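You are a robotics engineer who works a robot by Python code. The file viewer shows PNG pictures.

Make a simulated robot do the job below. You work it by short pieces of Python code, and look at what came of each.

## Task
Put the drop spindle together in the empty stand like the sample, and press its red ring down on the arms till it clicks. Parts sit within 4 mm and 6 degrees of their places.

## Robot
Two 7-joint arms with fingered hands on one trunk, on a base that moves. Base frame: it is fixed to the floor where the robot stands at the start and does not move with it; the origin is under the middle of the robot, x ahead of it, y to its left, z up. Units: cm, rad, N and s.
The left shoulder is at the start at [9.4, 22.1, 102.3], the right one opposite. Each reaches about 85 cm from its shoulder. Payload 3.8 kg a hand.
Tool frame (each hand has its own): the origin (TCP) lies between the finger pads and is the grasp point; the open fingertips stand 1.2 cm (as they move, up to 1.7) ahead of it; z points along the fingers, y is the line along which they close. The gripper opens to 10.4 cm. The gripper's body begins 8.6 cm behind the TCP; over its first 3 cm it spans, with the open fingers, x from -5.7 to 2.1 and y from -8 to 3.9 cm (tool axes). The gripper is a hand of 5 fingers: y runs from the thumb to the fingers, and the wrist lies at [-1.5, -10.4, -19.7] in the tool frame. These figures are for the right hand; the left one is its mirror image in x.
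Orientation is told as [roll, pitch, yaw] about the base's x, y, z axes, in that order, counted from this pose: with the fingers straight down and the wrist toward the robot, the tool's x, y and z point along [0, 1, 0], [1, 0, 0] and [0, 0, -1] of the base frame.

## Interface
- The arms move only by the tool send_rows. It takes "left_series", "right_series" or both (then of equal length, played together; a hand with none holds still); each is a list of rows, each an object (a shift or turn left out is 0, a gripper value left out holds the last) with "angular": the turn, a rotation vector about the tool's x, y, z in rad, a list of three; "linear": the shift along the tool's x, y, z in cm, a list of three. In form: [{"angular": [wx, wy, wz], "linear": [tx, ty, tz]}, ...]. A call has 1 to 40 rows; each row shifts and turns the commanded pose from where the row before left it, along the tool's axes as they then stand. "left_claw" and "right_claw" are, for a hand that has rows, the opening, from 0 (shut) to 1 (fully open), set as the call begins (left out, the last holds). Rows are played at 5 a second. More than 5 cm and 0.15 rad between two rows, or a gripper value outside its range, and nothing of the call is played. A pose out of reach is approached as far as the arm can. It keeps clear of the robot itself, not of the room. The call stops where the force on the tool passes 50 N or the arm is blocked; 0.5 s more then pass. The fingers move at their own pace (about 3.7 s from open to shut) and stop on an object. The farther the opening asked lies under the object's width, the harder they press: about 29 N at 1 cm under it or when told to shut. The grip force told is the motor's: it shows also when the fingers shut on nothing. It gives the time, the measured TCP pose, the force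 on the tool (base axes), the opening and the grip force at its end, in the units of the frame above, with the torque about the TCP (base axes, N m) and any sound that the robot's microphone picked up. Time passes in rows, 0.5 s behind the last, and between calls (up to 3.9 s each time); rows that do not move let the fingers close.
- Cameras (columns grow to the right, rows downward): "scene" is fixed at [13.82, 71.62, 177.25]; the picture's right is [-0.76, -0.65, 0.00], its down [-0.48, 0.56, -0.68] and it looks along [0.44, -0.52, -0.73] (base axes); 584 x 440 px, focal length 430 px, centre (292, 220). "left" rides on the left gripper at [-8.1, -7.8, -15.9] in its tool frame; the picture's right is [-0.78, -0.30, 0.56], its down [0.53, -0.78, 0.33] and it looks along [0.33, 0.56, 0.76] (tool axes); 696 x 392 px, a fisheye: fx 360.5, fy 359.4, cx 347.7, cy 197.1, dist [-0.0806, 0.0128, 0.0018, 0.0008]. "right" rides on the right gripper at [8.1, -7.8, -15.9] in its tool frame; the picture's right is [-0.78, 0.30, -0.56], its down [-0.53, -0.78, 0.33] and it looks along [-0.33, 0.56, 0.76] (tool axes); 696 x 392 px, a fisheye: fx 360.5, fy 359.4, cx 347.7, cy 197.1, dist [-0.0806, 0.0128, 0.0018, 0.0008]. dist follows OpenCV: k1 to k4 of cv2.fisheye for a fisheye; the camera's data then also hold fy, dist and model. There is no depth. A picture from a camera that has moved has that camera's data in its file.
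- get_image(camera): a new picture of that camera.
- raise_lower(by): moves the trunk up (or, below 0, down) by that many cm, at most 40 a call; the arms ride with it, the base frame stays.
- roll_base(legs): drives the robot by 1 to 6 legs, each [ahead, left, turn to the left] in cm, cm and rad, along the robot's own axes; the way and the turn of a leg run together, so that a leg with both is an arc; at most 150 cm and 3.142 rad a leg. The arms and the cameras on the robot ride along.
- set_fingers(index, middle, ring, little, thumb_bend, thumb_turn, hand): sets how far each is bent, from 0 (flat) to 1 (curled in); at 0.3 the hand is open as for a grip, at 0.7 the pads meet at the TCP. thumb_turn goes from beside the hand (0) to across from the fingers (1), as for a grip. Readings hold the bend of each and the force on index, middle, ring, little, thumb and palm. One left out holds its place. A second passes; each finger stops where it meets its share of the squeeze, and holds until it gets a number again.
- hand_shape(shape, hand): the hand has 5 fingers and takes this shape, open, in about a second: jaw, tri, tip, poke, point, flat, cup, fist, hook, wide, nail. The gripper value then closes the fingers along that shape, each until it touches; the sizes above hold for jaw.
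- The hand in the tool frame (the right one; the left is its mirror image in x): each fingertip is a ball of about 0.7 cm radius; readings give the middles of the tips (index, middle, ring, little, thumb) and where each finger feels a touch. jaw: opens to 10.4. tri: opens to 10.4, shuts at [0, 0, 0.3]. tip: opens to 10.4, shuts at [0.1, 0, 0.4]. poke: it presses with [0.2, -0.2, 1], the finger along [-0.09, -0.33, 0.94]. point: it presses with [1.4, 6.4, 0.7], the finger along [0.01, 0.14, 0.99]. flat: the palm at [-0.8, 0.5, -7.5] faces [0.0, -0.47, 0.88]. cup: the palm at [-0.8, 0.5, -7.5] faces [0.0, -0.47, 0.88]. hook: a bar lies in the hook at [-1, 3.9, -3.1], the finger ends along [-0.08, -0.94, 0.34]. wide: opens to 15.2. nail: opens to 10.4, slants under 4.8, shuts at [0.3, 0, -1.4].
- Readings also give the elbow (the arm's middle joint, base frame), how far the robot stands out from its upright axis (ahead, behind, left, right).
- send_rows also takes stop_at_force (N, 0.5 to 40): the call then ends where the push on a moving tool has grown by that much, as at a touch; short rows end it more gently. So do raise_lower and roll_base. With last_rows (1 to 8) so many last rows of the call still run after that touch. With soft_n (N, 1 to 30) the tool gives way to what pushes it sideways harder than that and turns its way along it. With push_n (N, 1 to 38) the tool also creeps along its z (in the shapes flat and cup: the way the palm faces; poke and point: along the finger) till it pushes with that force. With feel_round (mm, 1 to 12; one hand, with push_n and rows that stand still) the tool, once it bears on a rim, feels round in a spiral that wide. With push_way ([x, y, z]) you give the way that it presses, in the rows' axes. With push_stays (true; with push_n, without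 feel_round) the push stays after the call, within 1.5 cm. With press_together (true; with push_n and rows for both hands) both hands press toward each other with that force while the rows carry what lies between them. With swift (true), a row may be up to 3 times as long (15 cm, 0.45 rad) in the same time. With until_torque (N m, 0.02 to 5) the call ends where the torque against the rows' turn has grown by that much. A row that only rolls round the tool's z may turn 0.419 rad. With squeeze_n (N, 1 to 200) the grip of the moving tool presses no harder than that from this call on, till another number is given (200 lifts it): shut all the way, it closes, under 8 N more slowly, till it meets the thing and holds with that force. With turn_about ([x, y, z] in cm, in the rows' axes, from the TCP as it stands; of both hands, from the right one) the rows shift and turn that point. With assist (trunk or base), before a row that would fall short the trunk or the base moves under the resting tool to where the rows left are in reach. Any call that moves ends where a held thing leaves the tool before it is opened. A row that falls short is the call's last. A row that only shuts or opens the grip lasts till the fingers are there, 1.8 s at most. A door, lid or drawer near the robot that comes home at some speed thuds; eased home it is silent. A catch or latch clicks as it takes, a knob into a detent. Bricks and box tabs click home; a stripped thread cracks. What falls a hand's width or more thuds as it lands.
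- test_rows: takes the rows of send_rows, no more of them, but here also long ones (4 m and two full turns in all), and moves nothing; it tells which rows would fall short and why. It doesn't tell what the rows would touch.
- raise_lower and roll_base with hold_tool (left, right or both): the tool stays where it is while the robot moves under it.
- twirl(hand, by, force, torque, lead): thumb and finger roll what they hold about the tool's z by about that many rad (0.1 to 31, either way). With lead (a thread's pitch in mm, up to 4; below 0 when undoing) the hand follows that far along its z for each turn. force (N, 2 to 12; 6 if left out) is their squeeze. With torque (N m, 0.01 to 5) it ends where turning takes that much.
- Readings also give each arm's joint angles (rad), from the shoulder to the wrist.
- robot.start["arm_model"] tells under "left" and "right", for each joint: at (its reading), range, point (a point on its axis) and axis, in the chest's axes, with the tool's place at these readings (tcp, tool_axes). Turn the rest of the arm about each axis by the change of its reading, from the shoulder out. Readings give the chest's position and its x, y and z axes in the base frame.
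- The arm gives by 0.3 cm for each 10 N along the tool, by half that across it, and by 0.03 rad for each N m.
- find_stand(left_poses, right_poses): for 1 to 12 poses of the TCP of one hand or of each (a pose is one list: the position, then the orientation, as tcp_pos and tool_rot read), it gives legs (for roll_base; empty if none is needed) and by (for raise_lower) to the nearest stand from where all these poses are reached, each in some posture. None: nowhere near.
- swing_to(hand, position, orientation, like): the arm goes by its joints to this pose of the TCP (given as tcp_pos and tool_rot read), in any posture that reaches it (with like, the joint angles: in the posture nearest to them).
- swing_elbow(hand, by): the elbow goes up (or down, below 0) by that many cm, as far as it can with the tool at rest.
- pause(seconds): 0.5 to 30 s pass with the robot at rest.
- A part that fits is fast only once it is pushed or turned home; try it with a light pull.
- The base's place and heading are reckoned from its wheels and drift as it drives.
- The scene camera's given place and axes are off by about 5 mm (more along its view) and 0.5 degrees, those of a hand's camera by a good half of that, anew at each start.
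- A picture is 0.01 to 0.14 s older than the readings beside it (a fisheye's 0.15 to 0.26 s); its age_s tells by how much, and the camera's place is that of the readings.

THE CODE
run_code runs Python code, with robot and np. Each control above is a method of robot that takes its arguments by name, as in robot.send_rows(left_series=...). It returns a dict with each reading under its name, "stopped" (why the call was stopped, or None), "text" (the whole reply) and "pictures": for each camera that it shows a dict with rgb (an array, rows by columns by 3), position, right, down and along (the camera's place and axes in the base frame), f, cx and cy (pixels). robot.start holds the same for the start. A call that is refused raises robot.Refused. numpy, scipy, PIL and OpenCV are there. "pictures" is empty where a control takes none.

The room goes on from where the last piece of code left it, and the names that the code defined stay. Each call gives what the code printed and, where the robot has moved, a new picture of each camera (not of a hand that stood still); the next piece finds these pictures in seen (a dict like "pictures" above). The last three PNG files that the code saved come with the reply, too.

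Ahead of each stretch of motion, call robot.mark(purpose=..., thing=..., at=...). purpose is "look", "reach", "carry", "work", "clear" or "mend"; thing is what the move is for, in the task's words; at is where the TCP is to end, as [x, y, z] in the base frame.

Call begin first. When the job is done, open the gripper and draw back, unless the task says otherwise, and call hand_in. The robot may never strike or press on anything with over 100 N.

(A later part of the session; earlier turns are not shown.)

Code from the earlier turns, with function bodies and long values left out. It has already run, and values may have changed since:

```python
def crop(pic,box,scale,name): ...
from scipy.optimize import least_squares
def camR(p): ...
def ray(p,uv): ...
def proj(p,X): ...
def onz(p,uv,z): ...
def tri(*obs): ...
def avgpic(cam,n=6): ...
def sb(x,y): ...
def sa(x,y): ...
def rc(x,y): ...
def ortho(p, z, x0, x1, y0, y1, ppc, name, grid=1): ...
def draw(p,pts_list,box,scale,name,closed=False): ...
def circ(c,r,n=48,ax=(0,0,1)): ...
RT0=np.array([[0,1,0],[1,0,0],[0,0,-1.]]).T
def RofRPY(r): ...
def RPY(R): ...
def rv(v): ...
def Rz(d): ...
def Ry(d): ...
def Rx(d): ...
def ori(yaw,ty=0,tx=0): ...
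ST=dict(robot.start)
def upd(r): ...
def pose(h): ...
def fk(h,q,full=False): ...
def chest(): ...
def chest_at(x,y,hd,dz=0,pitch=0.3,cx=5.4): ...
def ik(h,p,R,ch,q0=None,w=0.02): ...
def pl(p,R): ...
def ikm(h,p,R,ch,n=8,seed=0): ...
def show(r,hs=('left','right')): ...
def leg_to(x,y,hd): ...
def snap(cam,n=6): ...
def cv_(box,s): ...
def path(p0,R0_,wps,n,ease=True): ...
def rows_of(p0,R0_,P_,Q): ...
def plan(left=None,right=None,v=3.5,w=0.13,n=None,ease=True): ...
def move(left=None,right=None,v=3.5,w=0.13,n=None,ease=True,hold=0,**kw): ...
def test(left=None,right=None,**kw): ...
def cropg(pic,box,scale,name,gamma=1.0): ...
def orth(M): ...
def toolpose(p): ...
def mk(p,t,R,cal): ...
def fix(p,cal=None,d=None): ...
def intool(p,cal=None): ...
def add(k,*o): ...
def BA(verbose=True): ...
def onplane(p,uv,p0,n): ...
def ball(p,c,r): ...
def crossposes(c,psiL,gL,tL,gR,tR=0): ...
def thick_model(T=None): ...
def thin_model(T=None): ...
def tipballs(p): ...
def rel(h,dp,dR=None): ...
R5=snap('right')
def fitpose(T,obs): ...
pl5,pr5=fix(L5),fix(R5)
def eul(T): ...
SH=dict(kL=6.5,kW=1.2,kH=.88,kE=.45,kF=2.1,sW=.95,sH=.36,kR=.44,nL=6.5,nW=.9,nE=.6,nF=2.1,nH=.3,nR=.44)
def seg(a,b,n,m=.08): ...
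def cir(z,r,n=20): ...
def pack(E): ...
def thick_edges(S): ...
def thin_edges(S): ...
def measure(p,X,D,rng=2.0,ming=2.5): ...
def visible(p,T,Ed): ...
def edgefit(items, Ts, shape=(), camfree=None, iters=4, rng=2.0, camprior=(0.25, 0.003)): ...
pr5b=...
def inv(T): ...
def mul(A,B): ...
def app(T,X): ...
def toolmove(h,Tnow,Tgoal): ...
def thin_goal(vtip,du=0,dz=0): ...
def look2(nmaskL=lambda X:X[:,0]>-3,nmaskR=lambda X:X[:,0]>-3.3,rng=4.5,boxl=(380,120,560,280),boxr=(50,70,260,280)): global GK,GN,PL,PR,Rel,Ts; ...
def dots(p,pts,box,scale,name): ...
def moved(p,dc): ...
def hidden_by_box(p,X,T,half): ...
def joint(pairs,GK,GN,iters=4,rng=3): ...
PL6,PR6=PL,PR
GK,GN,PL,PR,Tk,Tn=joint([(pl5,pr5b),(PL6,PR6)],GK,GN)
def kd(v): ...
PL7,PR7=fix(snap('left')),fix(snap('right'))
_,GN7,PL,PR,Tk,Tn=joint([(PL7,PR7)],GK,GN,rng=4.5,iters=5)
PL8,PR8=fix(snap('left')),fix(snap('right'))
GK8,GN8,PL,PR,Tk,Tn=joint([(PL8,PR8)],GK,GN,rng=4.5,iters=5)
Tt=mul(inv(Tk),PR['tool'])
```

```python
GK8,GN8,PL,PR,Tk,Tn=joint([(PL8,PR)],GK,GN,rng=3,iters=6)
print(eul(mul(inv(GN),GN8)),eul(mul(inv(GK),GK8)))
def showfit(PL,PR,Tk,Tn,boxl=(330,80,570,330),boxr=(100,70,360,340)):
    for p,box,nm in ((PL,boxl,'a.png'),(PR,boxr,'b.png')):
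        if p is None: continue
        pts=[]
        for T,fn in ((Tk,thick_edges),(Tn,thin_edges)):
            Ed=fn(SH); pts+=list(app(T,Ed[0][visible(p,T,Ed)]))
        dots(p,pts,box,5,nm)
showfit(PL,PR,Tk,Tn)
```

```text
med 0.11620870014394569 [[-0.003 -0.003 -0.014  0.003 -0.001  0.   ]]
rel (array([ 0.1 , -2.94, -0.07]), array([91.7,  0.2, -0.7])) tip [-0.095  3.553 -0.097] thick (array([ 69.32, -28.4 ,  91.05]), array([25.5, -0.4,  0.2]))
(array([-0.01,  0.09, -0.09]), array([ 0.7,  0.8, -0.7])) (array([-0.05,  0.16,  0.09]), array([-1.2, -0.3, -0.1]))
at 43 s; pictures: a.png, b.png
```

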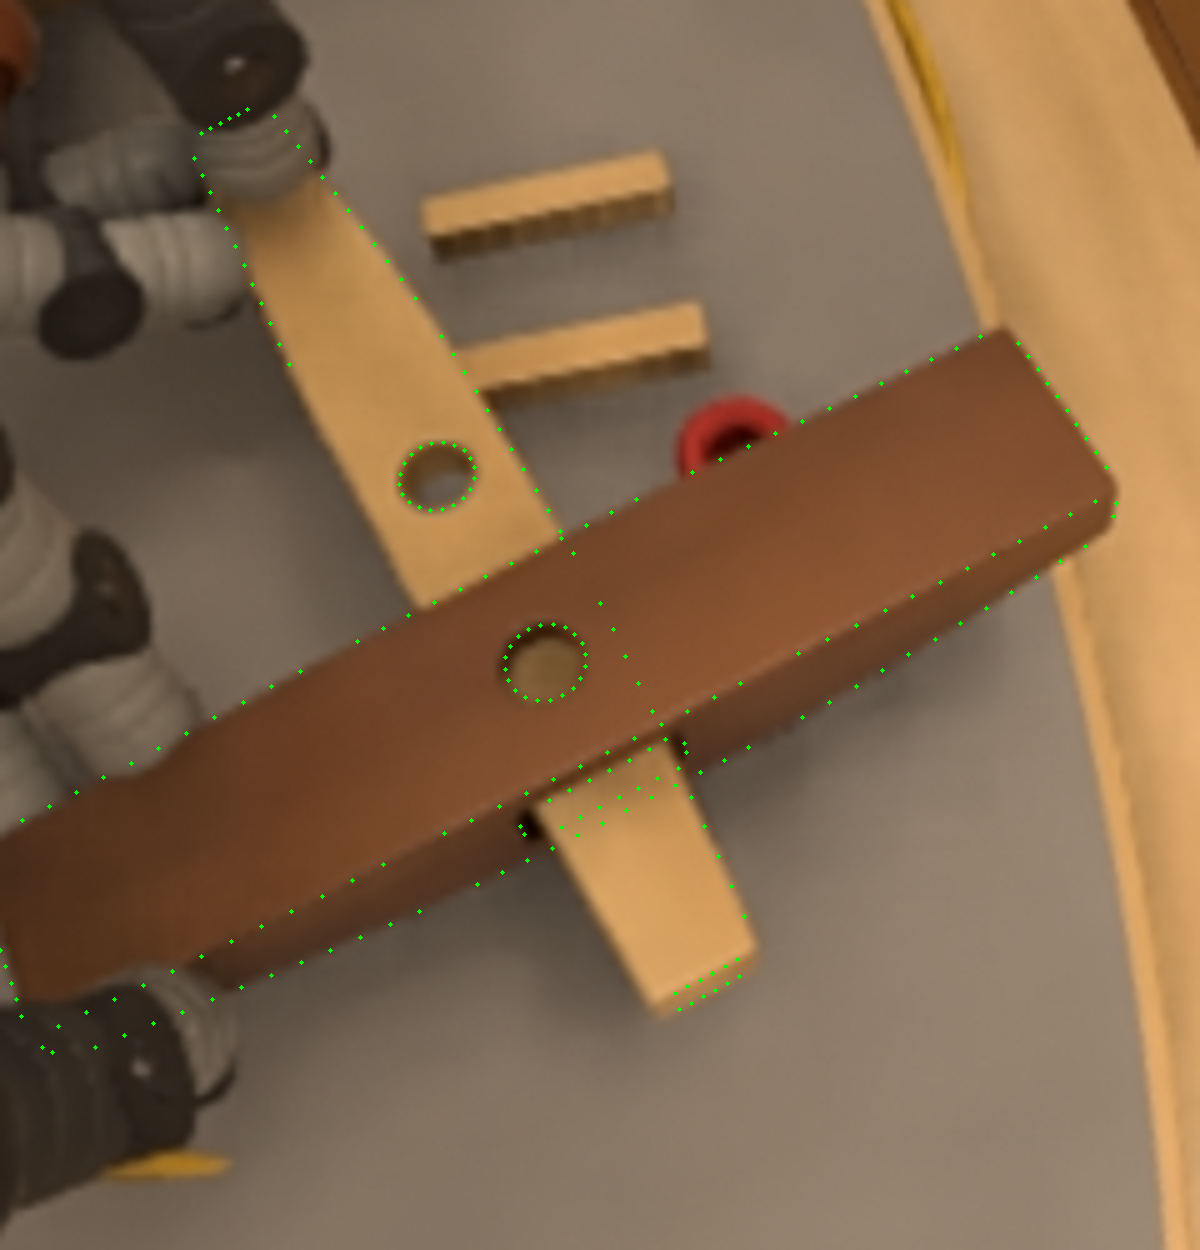

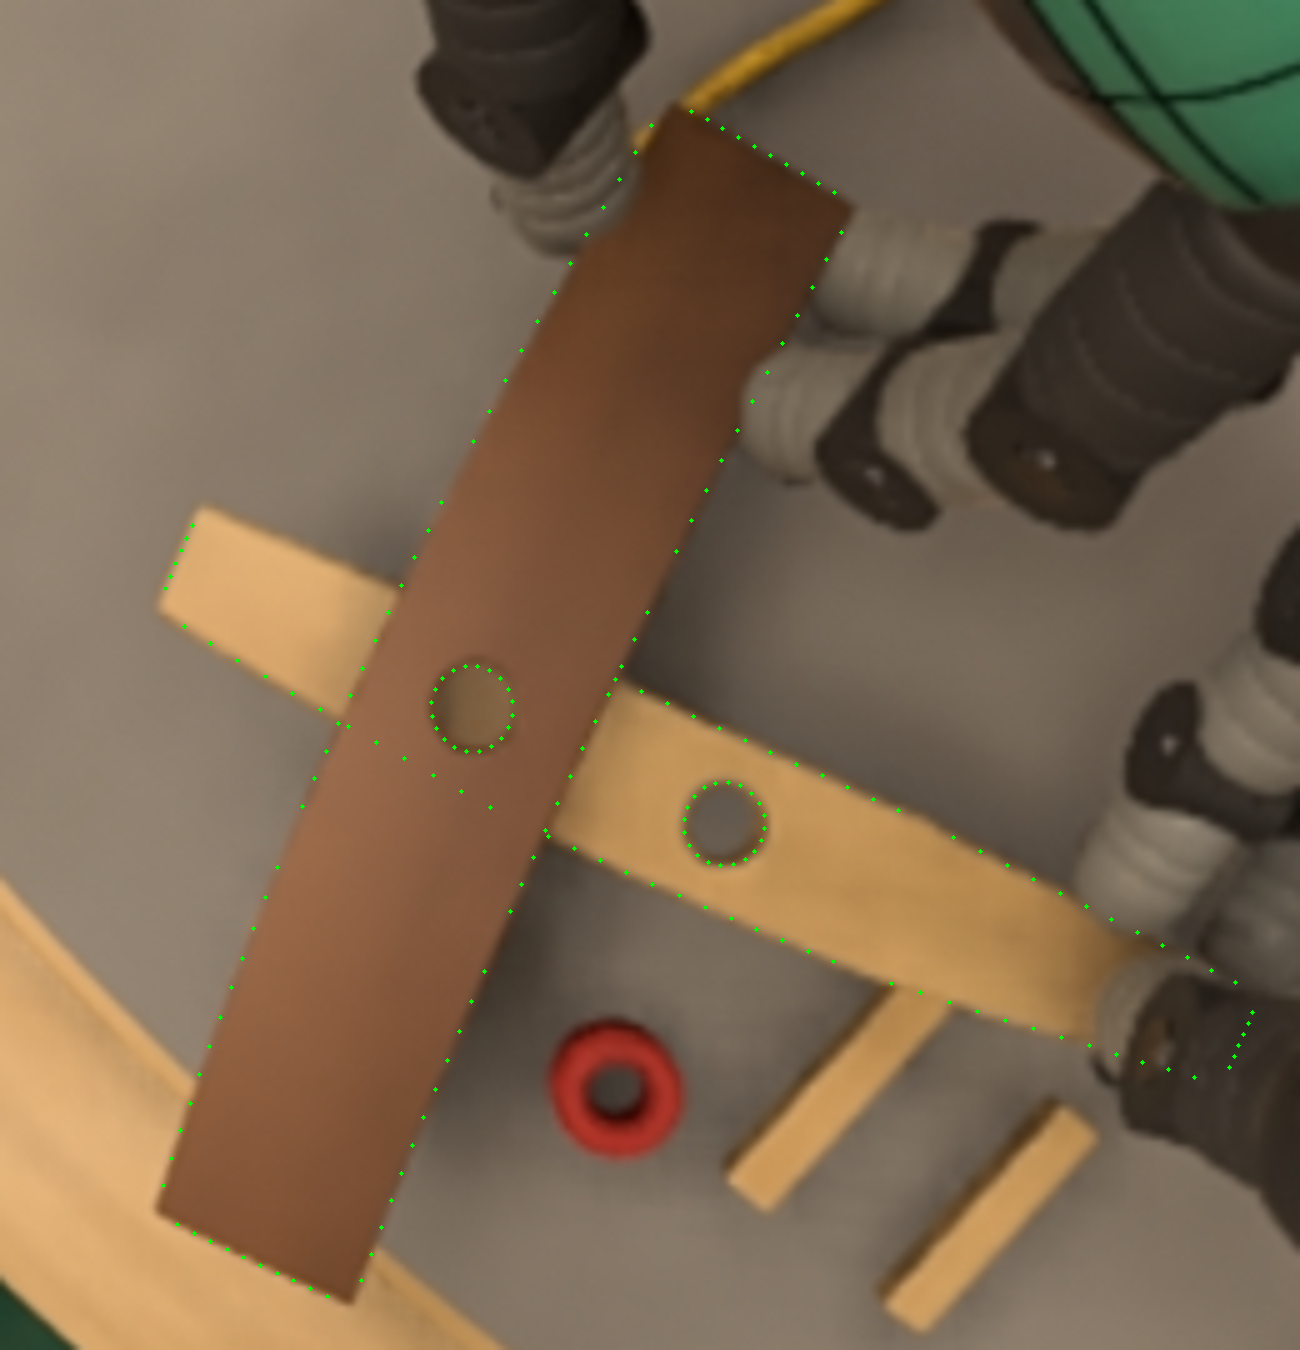

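```python
def right_in_cross(ball,tipi=np.array([0.86,2.05,0.38])):
    Rg=RT0.copy(); return mul(Tk0,(np.array(ball)-Rg@tipi,Rg))
Tk0=mul(PL['tool'],GK)
g1=toolmove('right',PR['tool'],(PR['tool'][0]+Tk0[1]@np.array([0,-3.0,0.1]),PR['tool'][1]))
g2=toolmove('right',PR['tool'],right_in_cross([0.1,-10.9,-0.2]))
robot.mark(purpose='reach',thing="the thin arm's end",at=g2[0].tolist())
o=plan(right=[g1,g2],v=1.0,w=0.08); o['right_series']=[{} for _ in range(5)]+o['right_series']
t_=robot.test_rows(**o);print(t_['text'])
if 'every row' in t_['text']:
    r=robot.send_rows(**o,right_claw=0.26);show(r)
PL9,PR9=fix(snap('left')),fix(snap('right'))
def fitcross(PL,PR,Tk,Tn,rng=4.5):
    T={'k':Tk,'n':Tn}
    for rg in (rng,2.5):
        def mk_(p): return lambda X:(((X[:,0]<3)|((X[:,0]>6.3)&(p is not PL)))&~hidden_by_box(p,app(T['k'],X),T['n'],(6.6,1.0,.36)))
        def mn_(p): return lambda X:~hidden_by_box(p,app(T['n'],X),T['k'],(6.6,1.32,.95))
        it=[(p,k,fn,m(p)) for p in (PL,PR) if p is not None for k,fn,m in (('k',thick_edges,mk_),('n',thin_edges,mn_))]
        T,_,PR=edgefit(it,T,camfree=PR,iters=4,rng=rg,camprior=(.2,.005))
    Rel=mul(inv(T['k']),T['n']);print('rel',eul(Rel),'end',app(Rel,[-6.5,0,0]),'thick',eul(T['k']),'in grip',eul(mul(inv(mul(PL['tool'],GK)),T['k'])))
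    return PL,PR,T['k'],T['n']
PL,PR,Tk,Tn=fitcross(PL9,PR9,Tk,Tn)
Tt=mul(inv(Tk),PR['tool']);print(app(Tt,np.array(ST['right_fingertips']))[[0,1,4]])
showfit(PL,PR,Tk,Tn,boxr=(50,10,360,300))
```

```text
every row is in reach
right fingertips at the last pose, as now bent (base frame): [[72.8, -38.7, 90.9], [73.7, -40.3, 91.0], [73.5, -42.1, 97.8], [73.8, -43.3, 98.3], [72.0, -40.2, 91.1]]
t 47.5 stopped: None
left [74.11, -26.37, 91.6] [-0.211, 0.003, -1.119] F [-0.3, 1.0, -0.5] T [-0.01, -0.05, -0.01] w 1.77 gf 22.0 [8.7, 10.3, 0.1, 0.0, 19.0, 0.1]
right [72.74, -39.83, 91.24] [-0.007, 0.011, 0.464] F [0.1, -0.3, -0.5] T [0.0, -0.01, -0.01] w 2.8 gf 0.0 [0.0, 0.0, 0.0, 0.1, 0.1, 0.0]
  >> left_touch [[-0.99, 1.07, 0.41], [0.82, 0.99, 0.4], None, None, [-0.14, -1.33, 0.27]]
  >> right joints allow a turn about the tool's z of [2.618, -2.094]
n 382 med px 0.1045259913493802 dc [ 0.097  0.065  0.059  0.001 -0.009 -0.   ] {}
n 385 med px 0.10220393747273092 dc [ 0.    -0.003  0.002 -0.    -0.001  0.   ] {}
rel (array([ 0.11, -2.7 , -0.12]), array([92.2, -2.5, -0.5])) end [ 0.359 -9.185 -0.398] thick (array([ 69.4 , -28.62,  90.95]), array([27.2, -0.4,  0.6])) in grip (array([-0.07, -0.07, -0.02]), array([ 0.5, -0.4,  0.4]))
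[[ -0.007 -10.712   0.11 ]
 [  0.094 -12.314   0.105]
 [ -4.274 -11.339   0.239]]
at 48 s; pictures: scene, right, a.png, b.png
```

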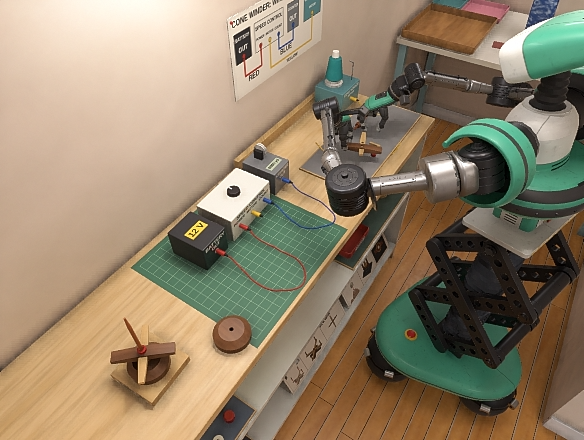

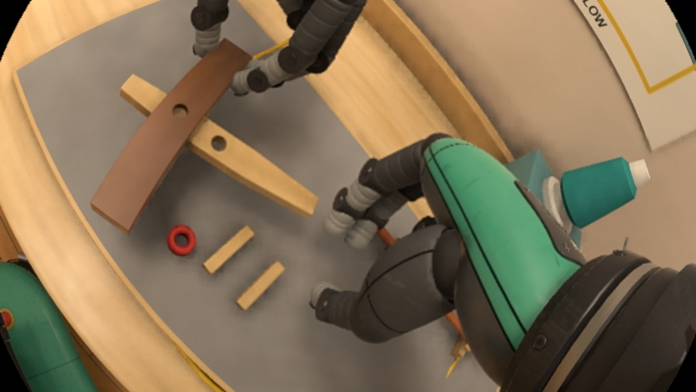

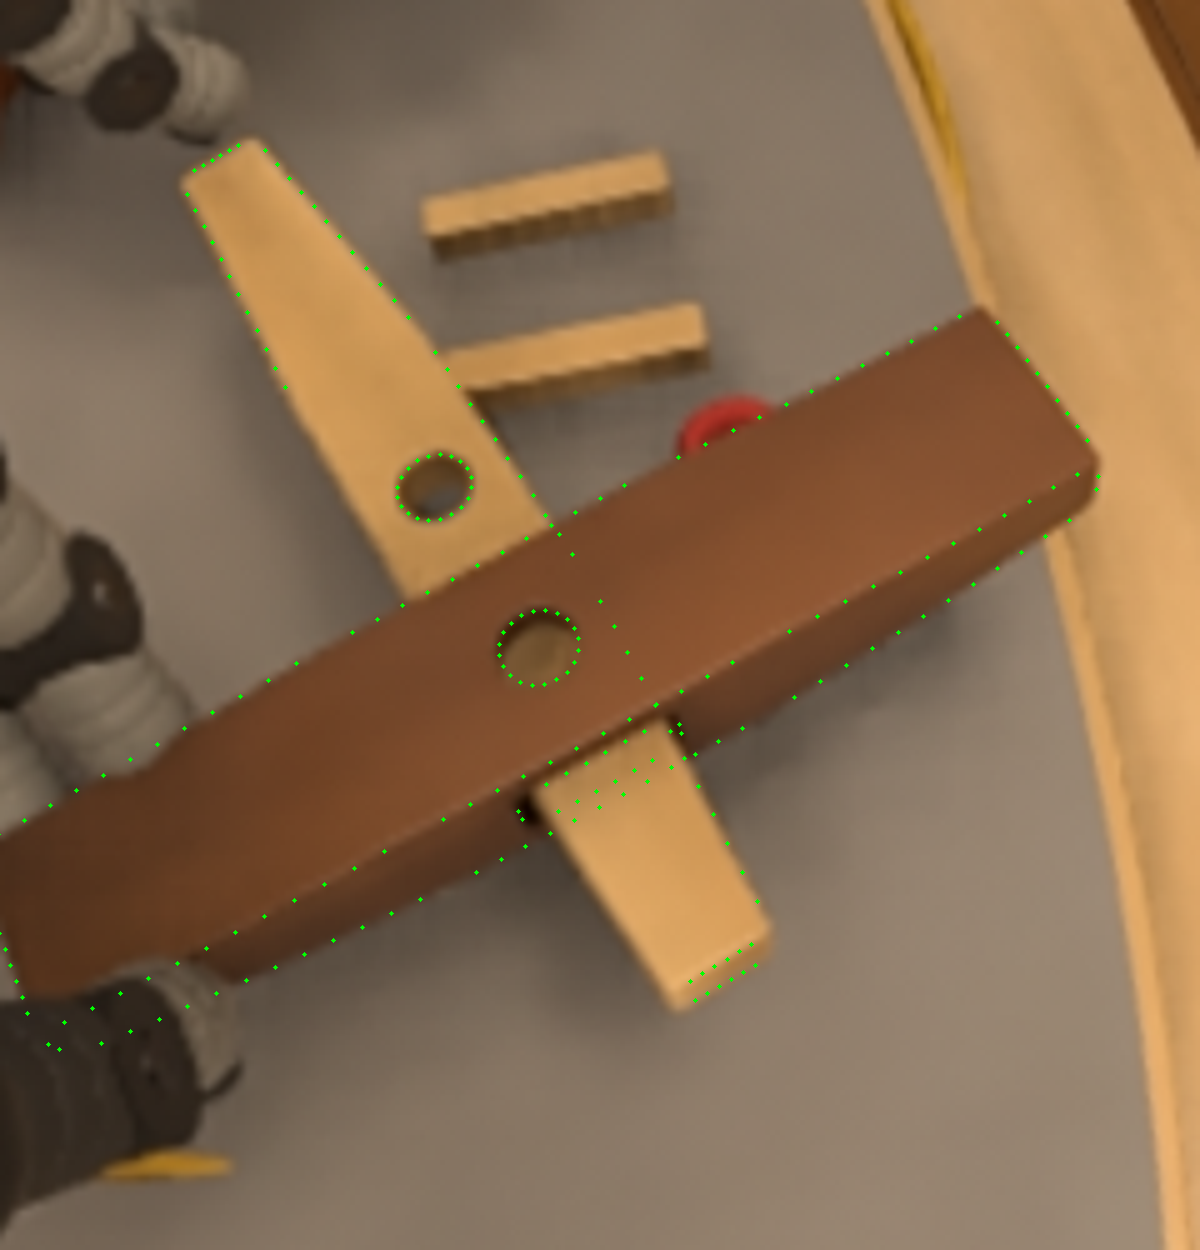

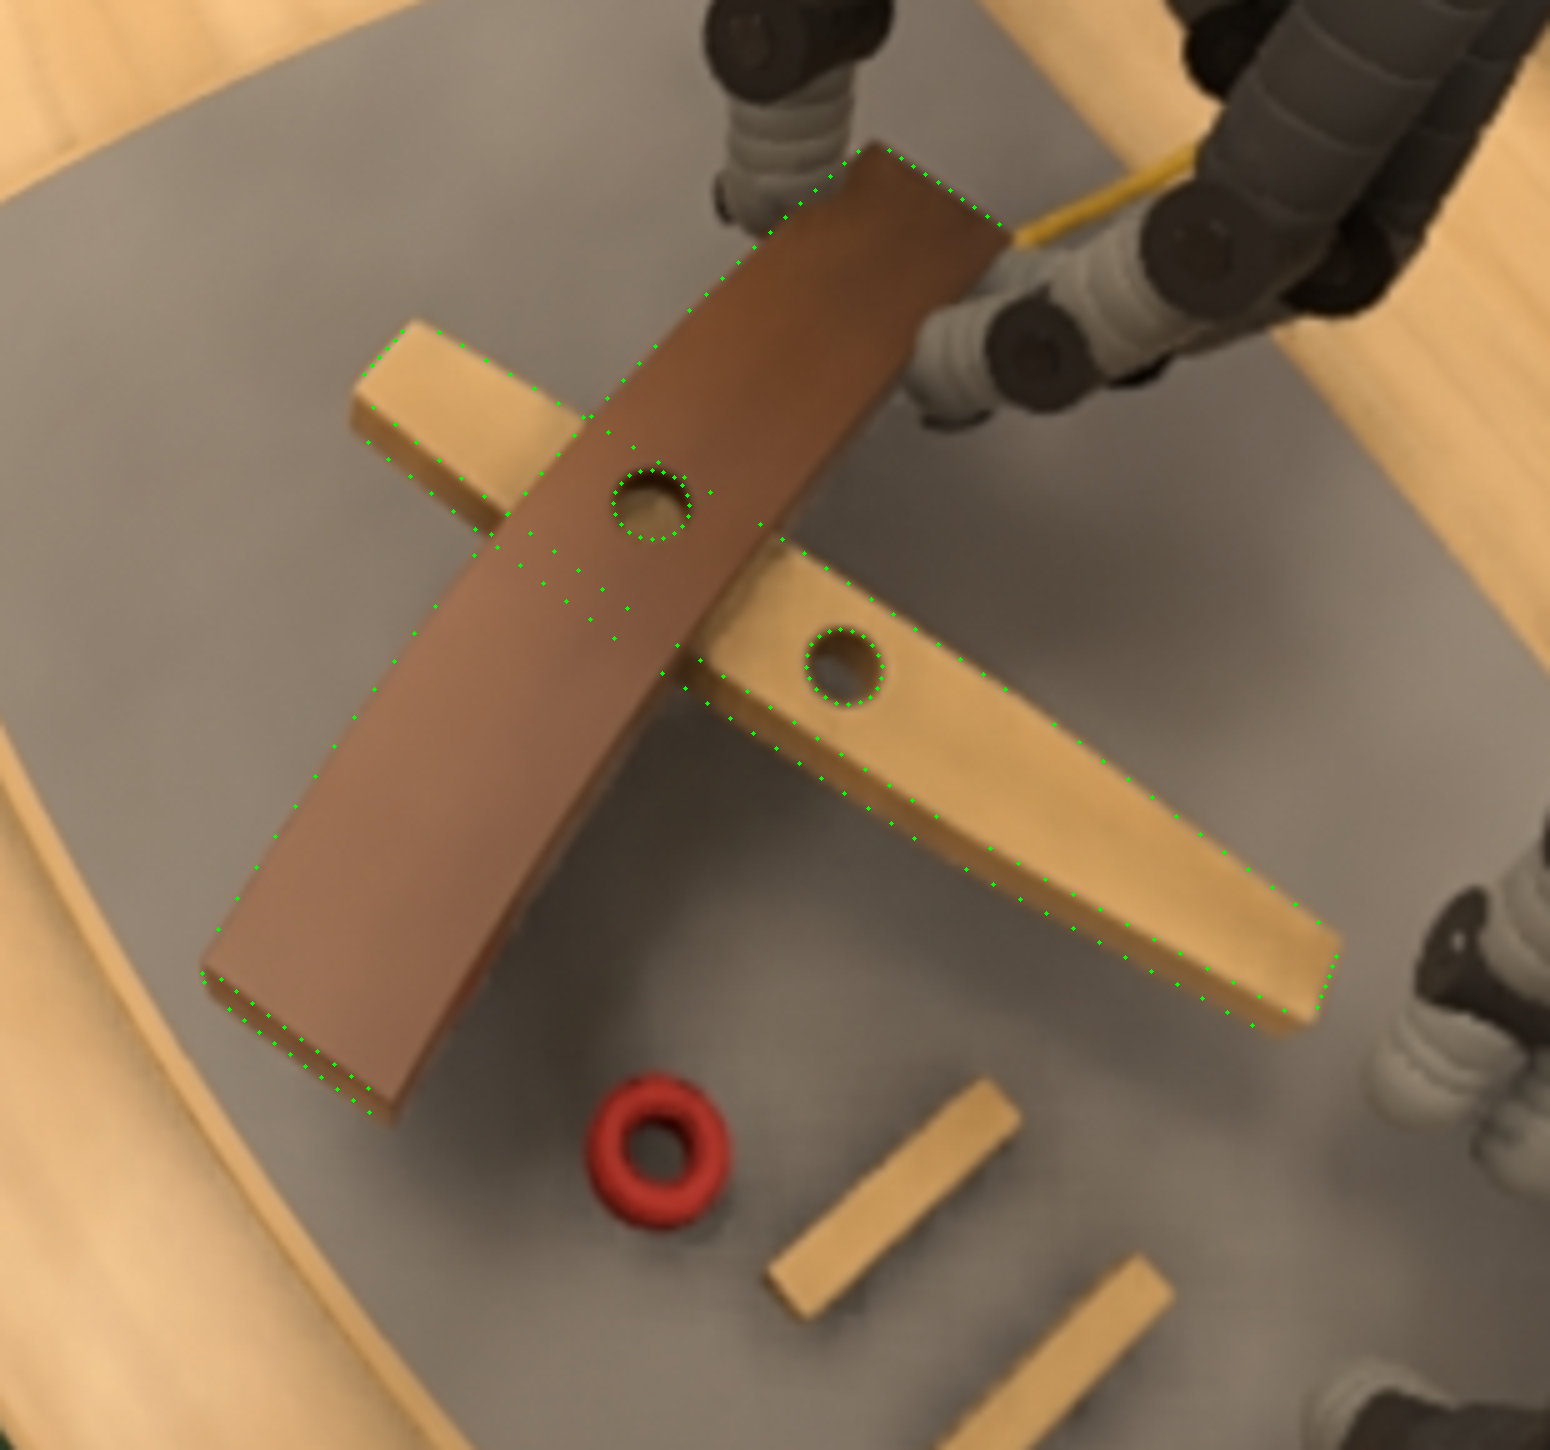

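```python
b0=np.array([0,-10.71,0.11])
robot.mark(purpose='work',thing='push the thin arm till its hole meets the dark arm\'s hole',at=(pose('right')[0]+kd(np.array([.1,-7.2,-.15])-b0)).tolist())
r=move(right=[rel('right',kd(np.array([.2,-10.05,-.27])-b0)),rel('right',kd(np.array([.1,-7.6,-.13])-b0))],v=0.3,ease=False,stop_at_force=2.5)
PL10,PR10=fix(snap('left')),fix(snap('right'))
PL,PR,Tk,Tn=fitcross(PL10,PR10,mul(PL10['tool'],GK),mul(Tk,(np.array([0,-.45,-.05]),Rz(91))))
Tt=mul(inv(Tk),PR['tool']);print(app(Tt,np.array(ST['right_fingertips']))[[0,1,4]])
showfit(PL,PR,Tk,Tn,boxl=(330,100,570,370),boxr=(80,50,380,320))
```

```text
t 49.9 stopped: stopped in row 10 (right hand): the force on the tool changed by as much as was asked; the commanded pose now lies on the row's line, as far along as the tool got
right [72.43, -38.25, 90.9] [-0.006, 0.012, 0.461] F [0.2, 0.6, -1.1] T [-0.01, 0.02, -0.03] w 2.88 gf 0.1 [0.2, 0.1, 0.1, 0.0, 0.1, 0.0]
  >> left_touch [[-1.05, 0.97, 0.33], [0.77, 0.97, 0.44], None, None, [-0.03, -1.42, 0.33]]
  >> right joints allow a turn about the tool's z of [2.618, -2.094]
  >> stopped in row 10 (right hand) the force on the tool changed by as much as was asked; the commanded pose now lies on the row's line, as far along as the tool got
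n 237 med px 0.27825597134336366 dc [ 0.313 -0.103  0.908 -0.134 -0.005  0.038] {}
n 280 med px 0.21925781624262775 dc [-0.123  0.137 -0.148  0.051 -0.033 -0.01 ] {}
rel (array([ 0.09, -1.47, -0.08]), array([93.1, -1.1, -1.2])) end [ 0.44  -7.964 -0.205] thick (array([ 69.35, -28.36,  90.81]), array([24.5,  0.6, -5. ])) in grip (array([-0.02,  0.17, -0.11]), array([-2.2,  0.7, -5.2]))
[[  0.915  -9.343  -0.369]
 [  1.08  -11.076  -0.396]
 [ -3.348 -10.419  -0.293]]
at 50 s; pictures: scene, right, a.png, b.png
```

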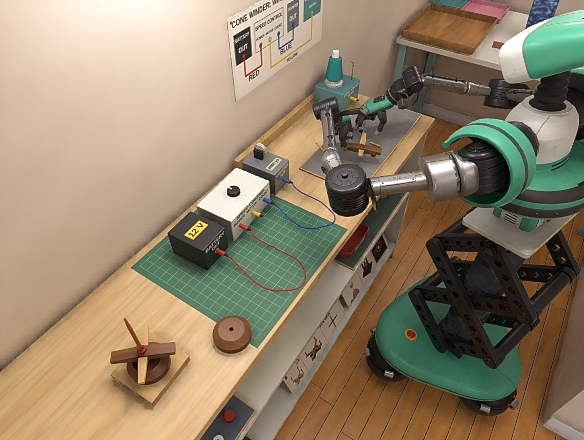

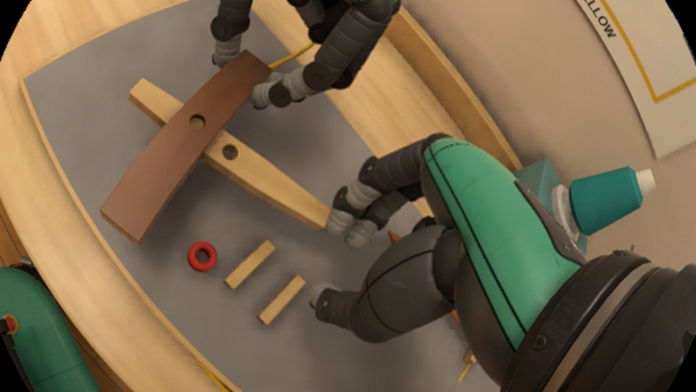

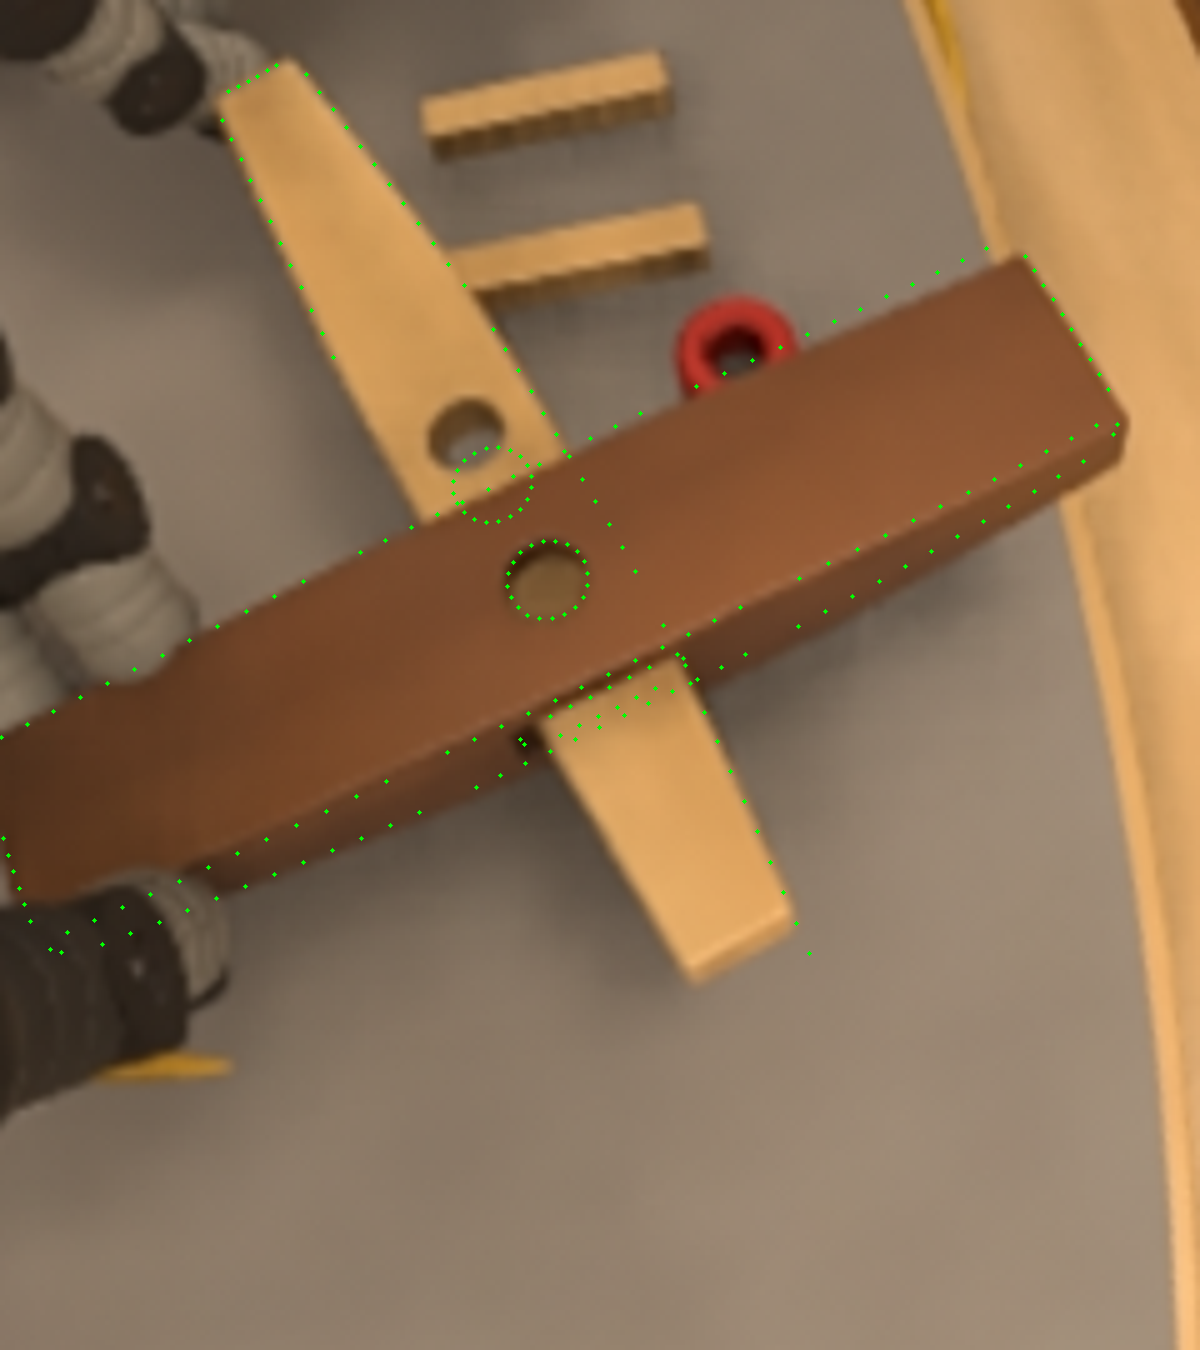

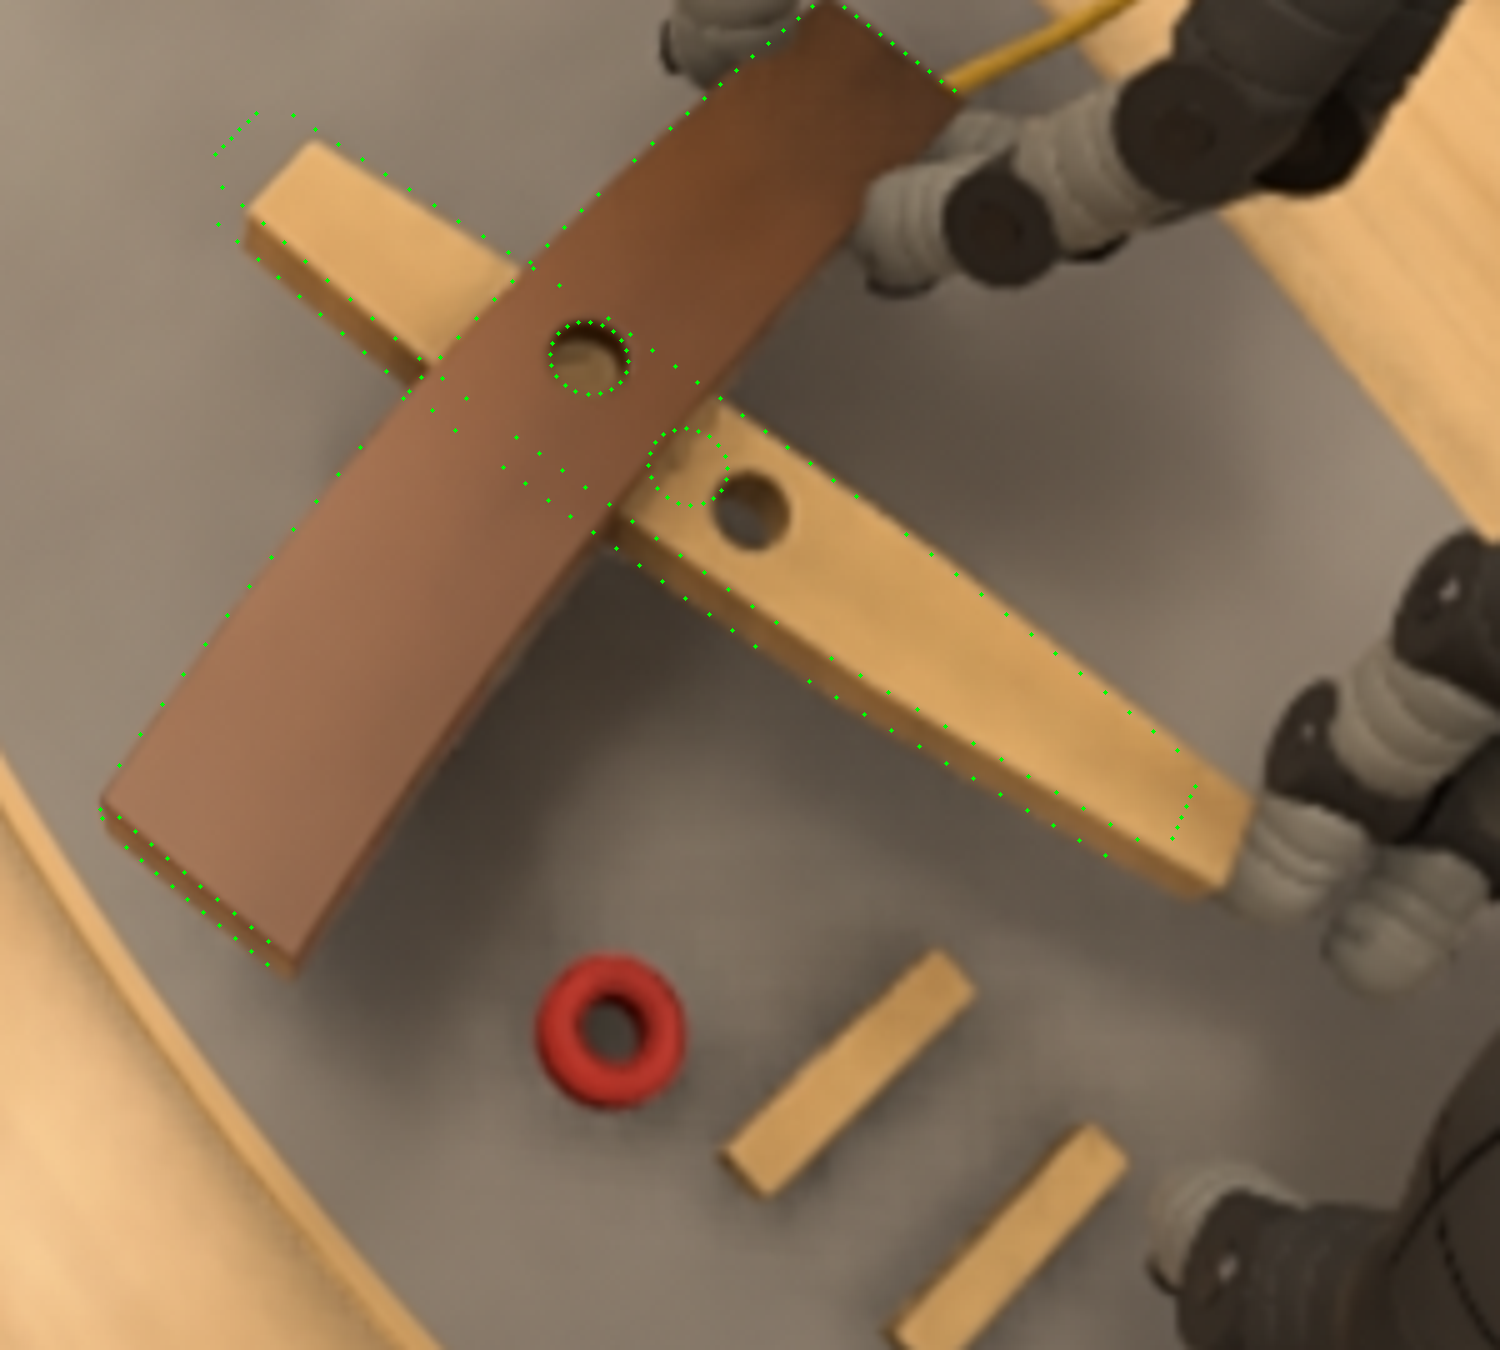

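```python
Tk_=mul(mul(PL10['tool'],GK),(np.array([0,.2,0]),Rz(-2.5)))
PL,PR,Tk,Tn=fitcross(PL10,PR10,Tk_,mul(Tk_,(np.array([0.1,-2.3,-.08]),Rz(93))))
Tt=mul(inv(Tk),PR['tool']);print(app(Tt,np.array(ST['right_fingertips']))[[0,1,4]])
showfit(PL,PR,Tk,Tn,boxl=(330,100,570,330),boxr=(80,50,380,280))
print(r['text'])
```

```text
n 387 med px 0.1069140262738088 dc [-0.047  0.071 -0.072  0.007 -0.011  0.004] {}
n 388 med px 0.10376096506982828 dc [ 0.002  0.004 -0.011  0.002 -0.002  0.   ] {}
rel (array([ 0.12, -2.28, -0.11]), array([94.1, -2.3, -0.5])) end [ 0.588 -8.762 -0.367] thick (array([ 69.31, -28.21,  90.97]), array([23.4, -0.2,  0.4])) in grip (array([0.02, 0.32, 0.04]), array([-3.3, -0.1,  0.1]))
[[  0.885  -9.35   -0.385]
 [  1.045 -11.084  -0.417]
 [ -3.381 -10.416  -0.311]]
time_s: 49.9
left_tcp_pos: [74.12, -26.37, 91.57]
left_tool_rot: [-0.21, 0.004, -1.12]
left_contact_force: [-0.6, -0.7, -0.1]
left_ft_torque: [-0.04, 0.0, 0.02]
left_grip_width: 1.74
left_finger_force: 22.2
left_shape: tri
left_bend: [0.65, 0.64, 1.0, 1.0, 0.62, 1.0]
left_finger forces: [9.1, 10.4, 0.0, 0.0, 19.7, 0.1]
left_fingertips: [[-0.99, 1.41, 0.35], [0.79, 1.55, 0.37], [2.49, -0.42, -6.39], [3.72, -0.61, -6.99], [0.04, -1.78, 0.25]]
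left_touch: [[-1.05, 0.97, 0.33], [0.77, 0.97, 0.44], -, -, [-0.03, -1.42, 0.33]]
left_joint angles: [1.302, 0.979, -1.211, 1.691, 1.73, -1.051, -0.283]
left_elbow: [50.88, 8.37, 109.68]
right_tcp_pos: [72.43, -38.25, 90.9]
right_tool_rot: [-0.006, 0.012, 0.461]
right_contact_force: [0.2, 0.6, -1.1]
right_ft_torque: [-0.01, 0.02, -0.03]
right_grip_width: 2.88
right_finger_force: 0.1
right_shape: tri
right_bend: [0.59, 0.6, 0.95, 0.96, 0.59, 1.0]
right_finger forces: [0.2, 0.1, 0.1, 0.0, 0.1, 0.0]
right_fingertips: [[0.91, 2.12, 0.33], [-0.83, 2.18, 0.38], [-2.41, -0.72, -5.54], [-3.6, -0.81, -6.2], [0.09, -2.2, 0.27]]
right_joint angles: [1.161, 0.438, -1.101, 1.759, 0.82, -1.29, 0.485]
right_elbow: [43.24, -68.25, 103.02]
right joints allow a turn about the tool's z of: [2.618, -2.094]
trunk travel left (down, up): [-23.6, 22.0]
robot x, y, heading: [20.61, -31.49, -0.187]
stands out: [59.2, 32.4, 52.2, 39.3]
chest position: [21.37, -31.51, 116.45]
chest axes: [[0.9738, -0.1874, -0.1285], [0.189, 0.982, 0.0], [0.1262, -0.0243, 0.9917]]
stopped in row 10 (right hand): the force on the tool changed by as much as was asked; the commanded pose now lies on the row's line, as far along as the tool got
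at 50 s; pictures: a.png, b.png
```

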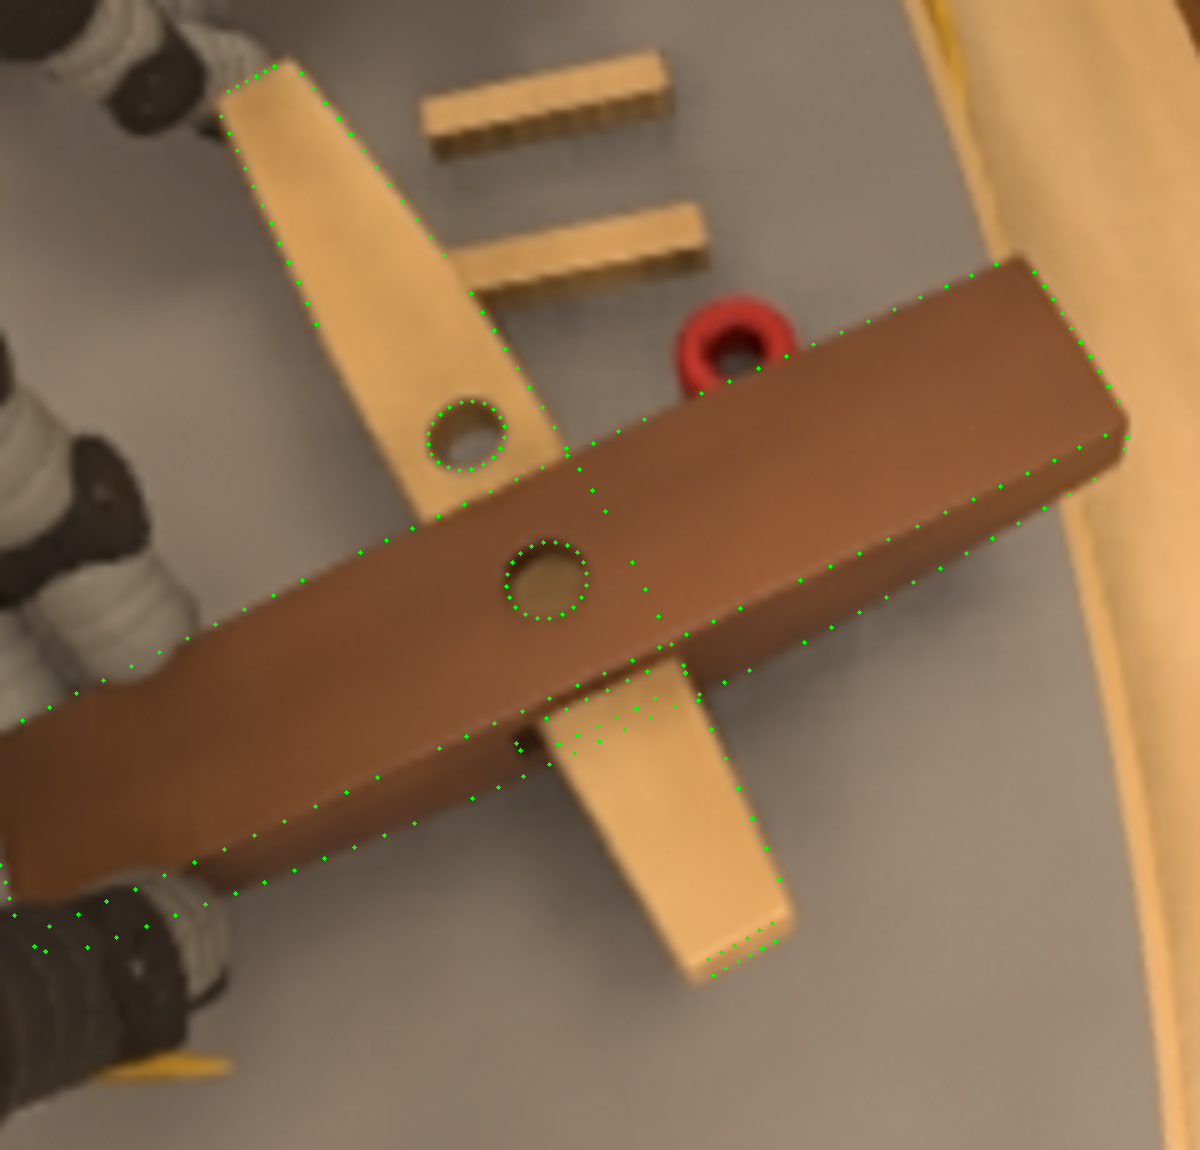

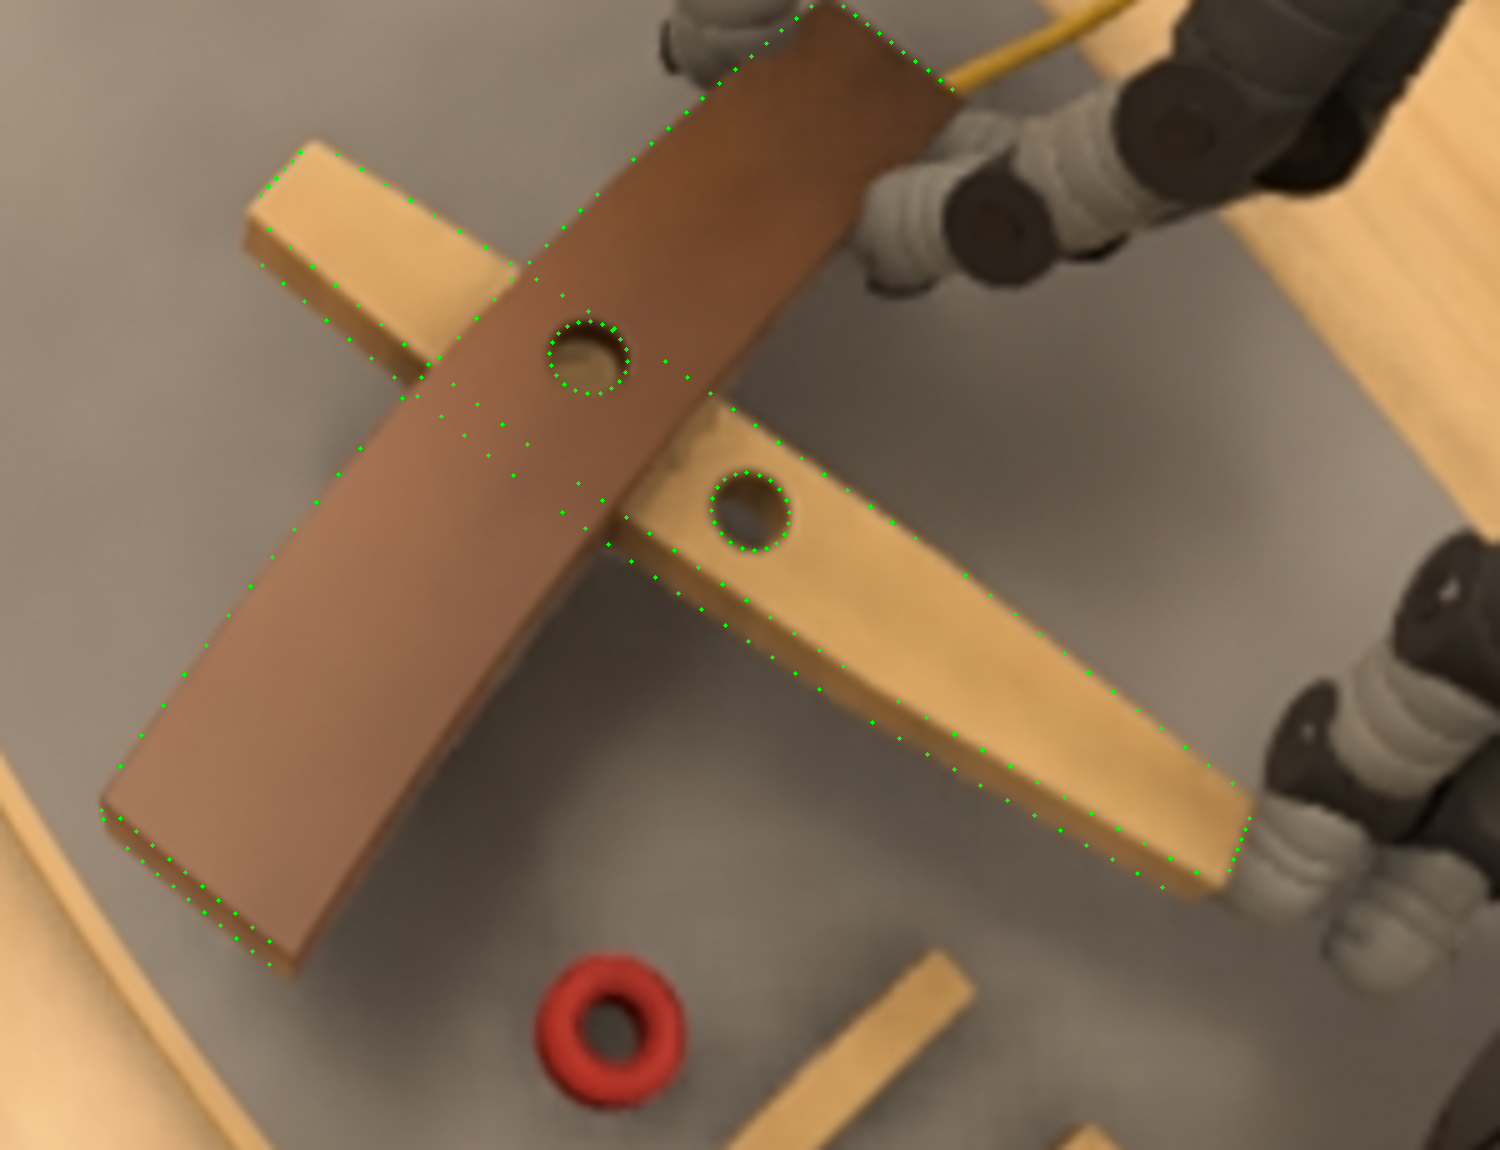

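```python
r=move(right=[rel('right',kd([-.7,.2,.3])),rel('right',kd([-.8,1.5,.32]))],v=0.22,ease=False,stop_at_force=2.0)
def refit(guess,boxl=(330,100,570,370),boxr=(80,50,380,320)):
    global PL,PR,Tk,Tn
    a_,b_=fix(snap('left')),fix(snap('right'))
    Tk_=mul(a_['tool'],mul(inv(PL['tool']),Tk))
    T,_,_=edgefit([(a_,'k',thick_edges,lambda X:(X[:,0]<3)&((np.abs(X[:,0])>1.2)|(X[:,2]>.8)))],{'k':Tk_},rng=7,iters=4)
    PL,PR,Tk,Tn=fitcross(a_,b_,T['k'],mul(T['k'],(np.array([0,guess,-.06]),Rz(90))),rng=5)
    Tt=mul(inv(Tk),PR['tool']);print(app(Tt,np.array(ST['right_fingertips']))[[0,1,4]])
    showfit(PL,PR,Tk,Tn,boxl,boxr)
refit(-0.85 if r['stopped'] is None else -1.7)
```

```text
t 53.4 stopped: None
right [70.91, -36.98, 91.12] [-0.006, 0.012, 0.463] F [-0.7, -0.2, -0.3] T [0.0, -0.03, -0.01] w 2.88 gf 0.0 [0.1, 0.0, 0.1, 0.0, 0.1, 0.0]
  >> left_touch [[-1.02, 1.0, 0.28], [0.81, 0.97, 0.39], None, None, [-0.09, -1.35, 0.21]]
  >> right joints allow a turn about the tool's z of [2.618, -2.269]
n 106 med px 0.10253035598262765 dc [0. 0. 0. 0. 0. 0.] {}
n 356 med px 0.12887383945576128 dc [-0.007 -0.145 -0.064  0.007  0.001  0.   ] {}
n 364 med px 0.1048671447987974 dc [ 0.019  0.019  0.092 -0.003 -0.007  0.004] {}
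rel (array([-0.  , -0.53, -0.03]), array([89.7, -2.5, -0.4])) end [-0.038 -7.028 -0.318] thick (array([ 69.27, -28.46,  90.96]), array([26.3, -0. ,  0.2])) in grip (array([-0.06,  0.06,  0.04]), array([-0.5,  0.1,  0. ]))
[[-0.217 -7.738 -0.167]
 [-0.173 -9.388 -0.111]
 [-4.56  -8.504  0.012]]
at 53 s; pictures: scene, right, a.png, b.png
```

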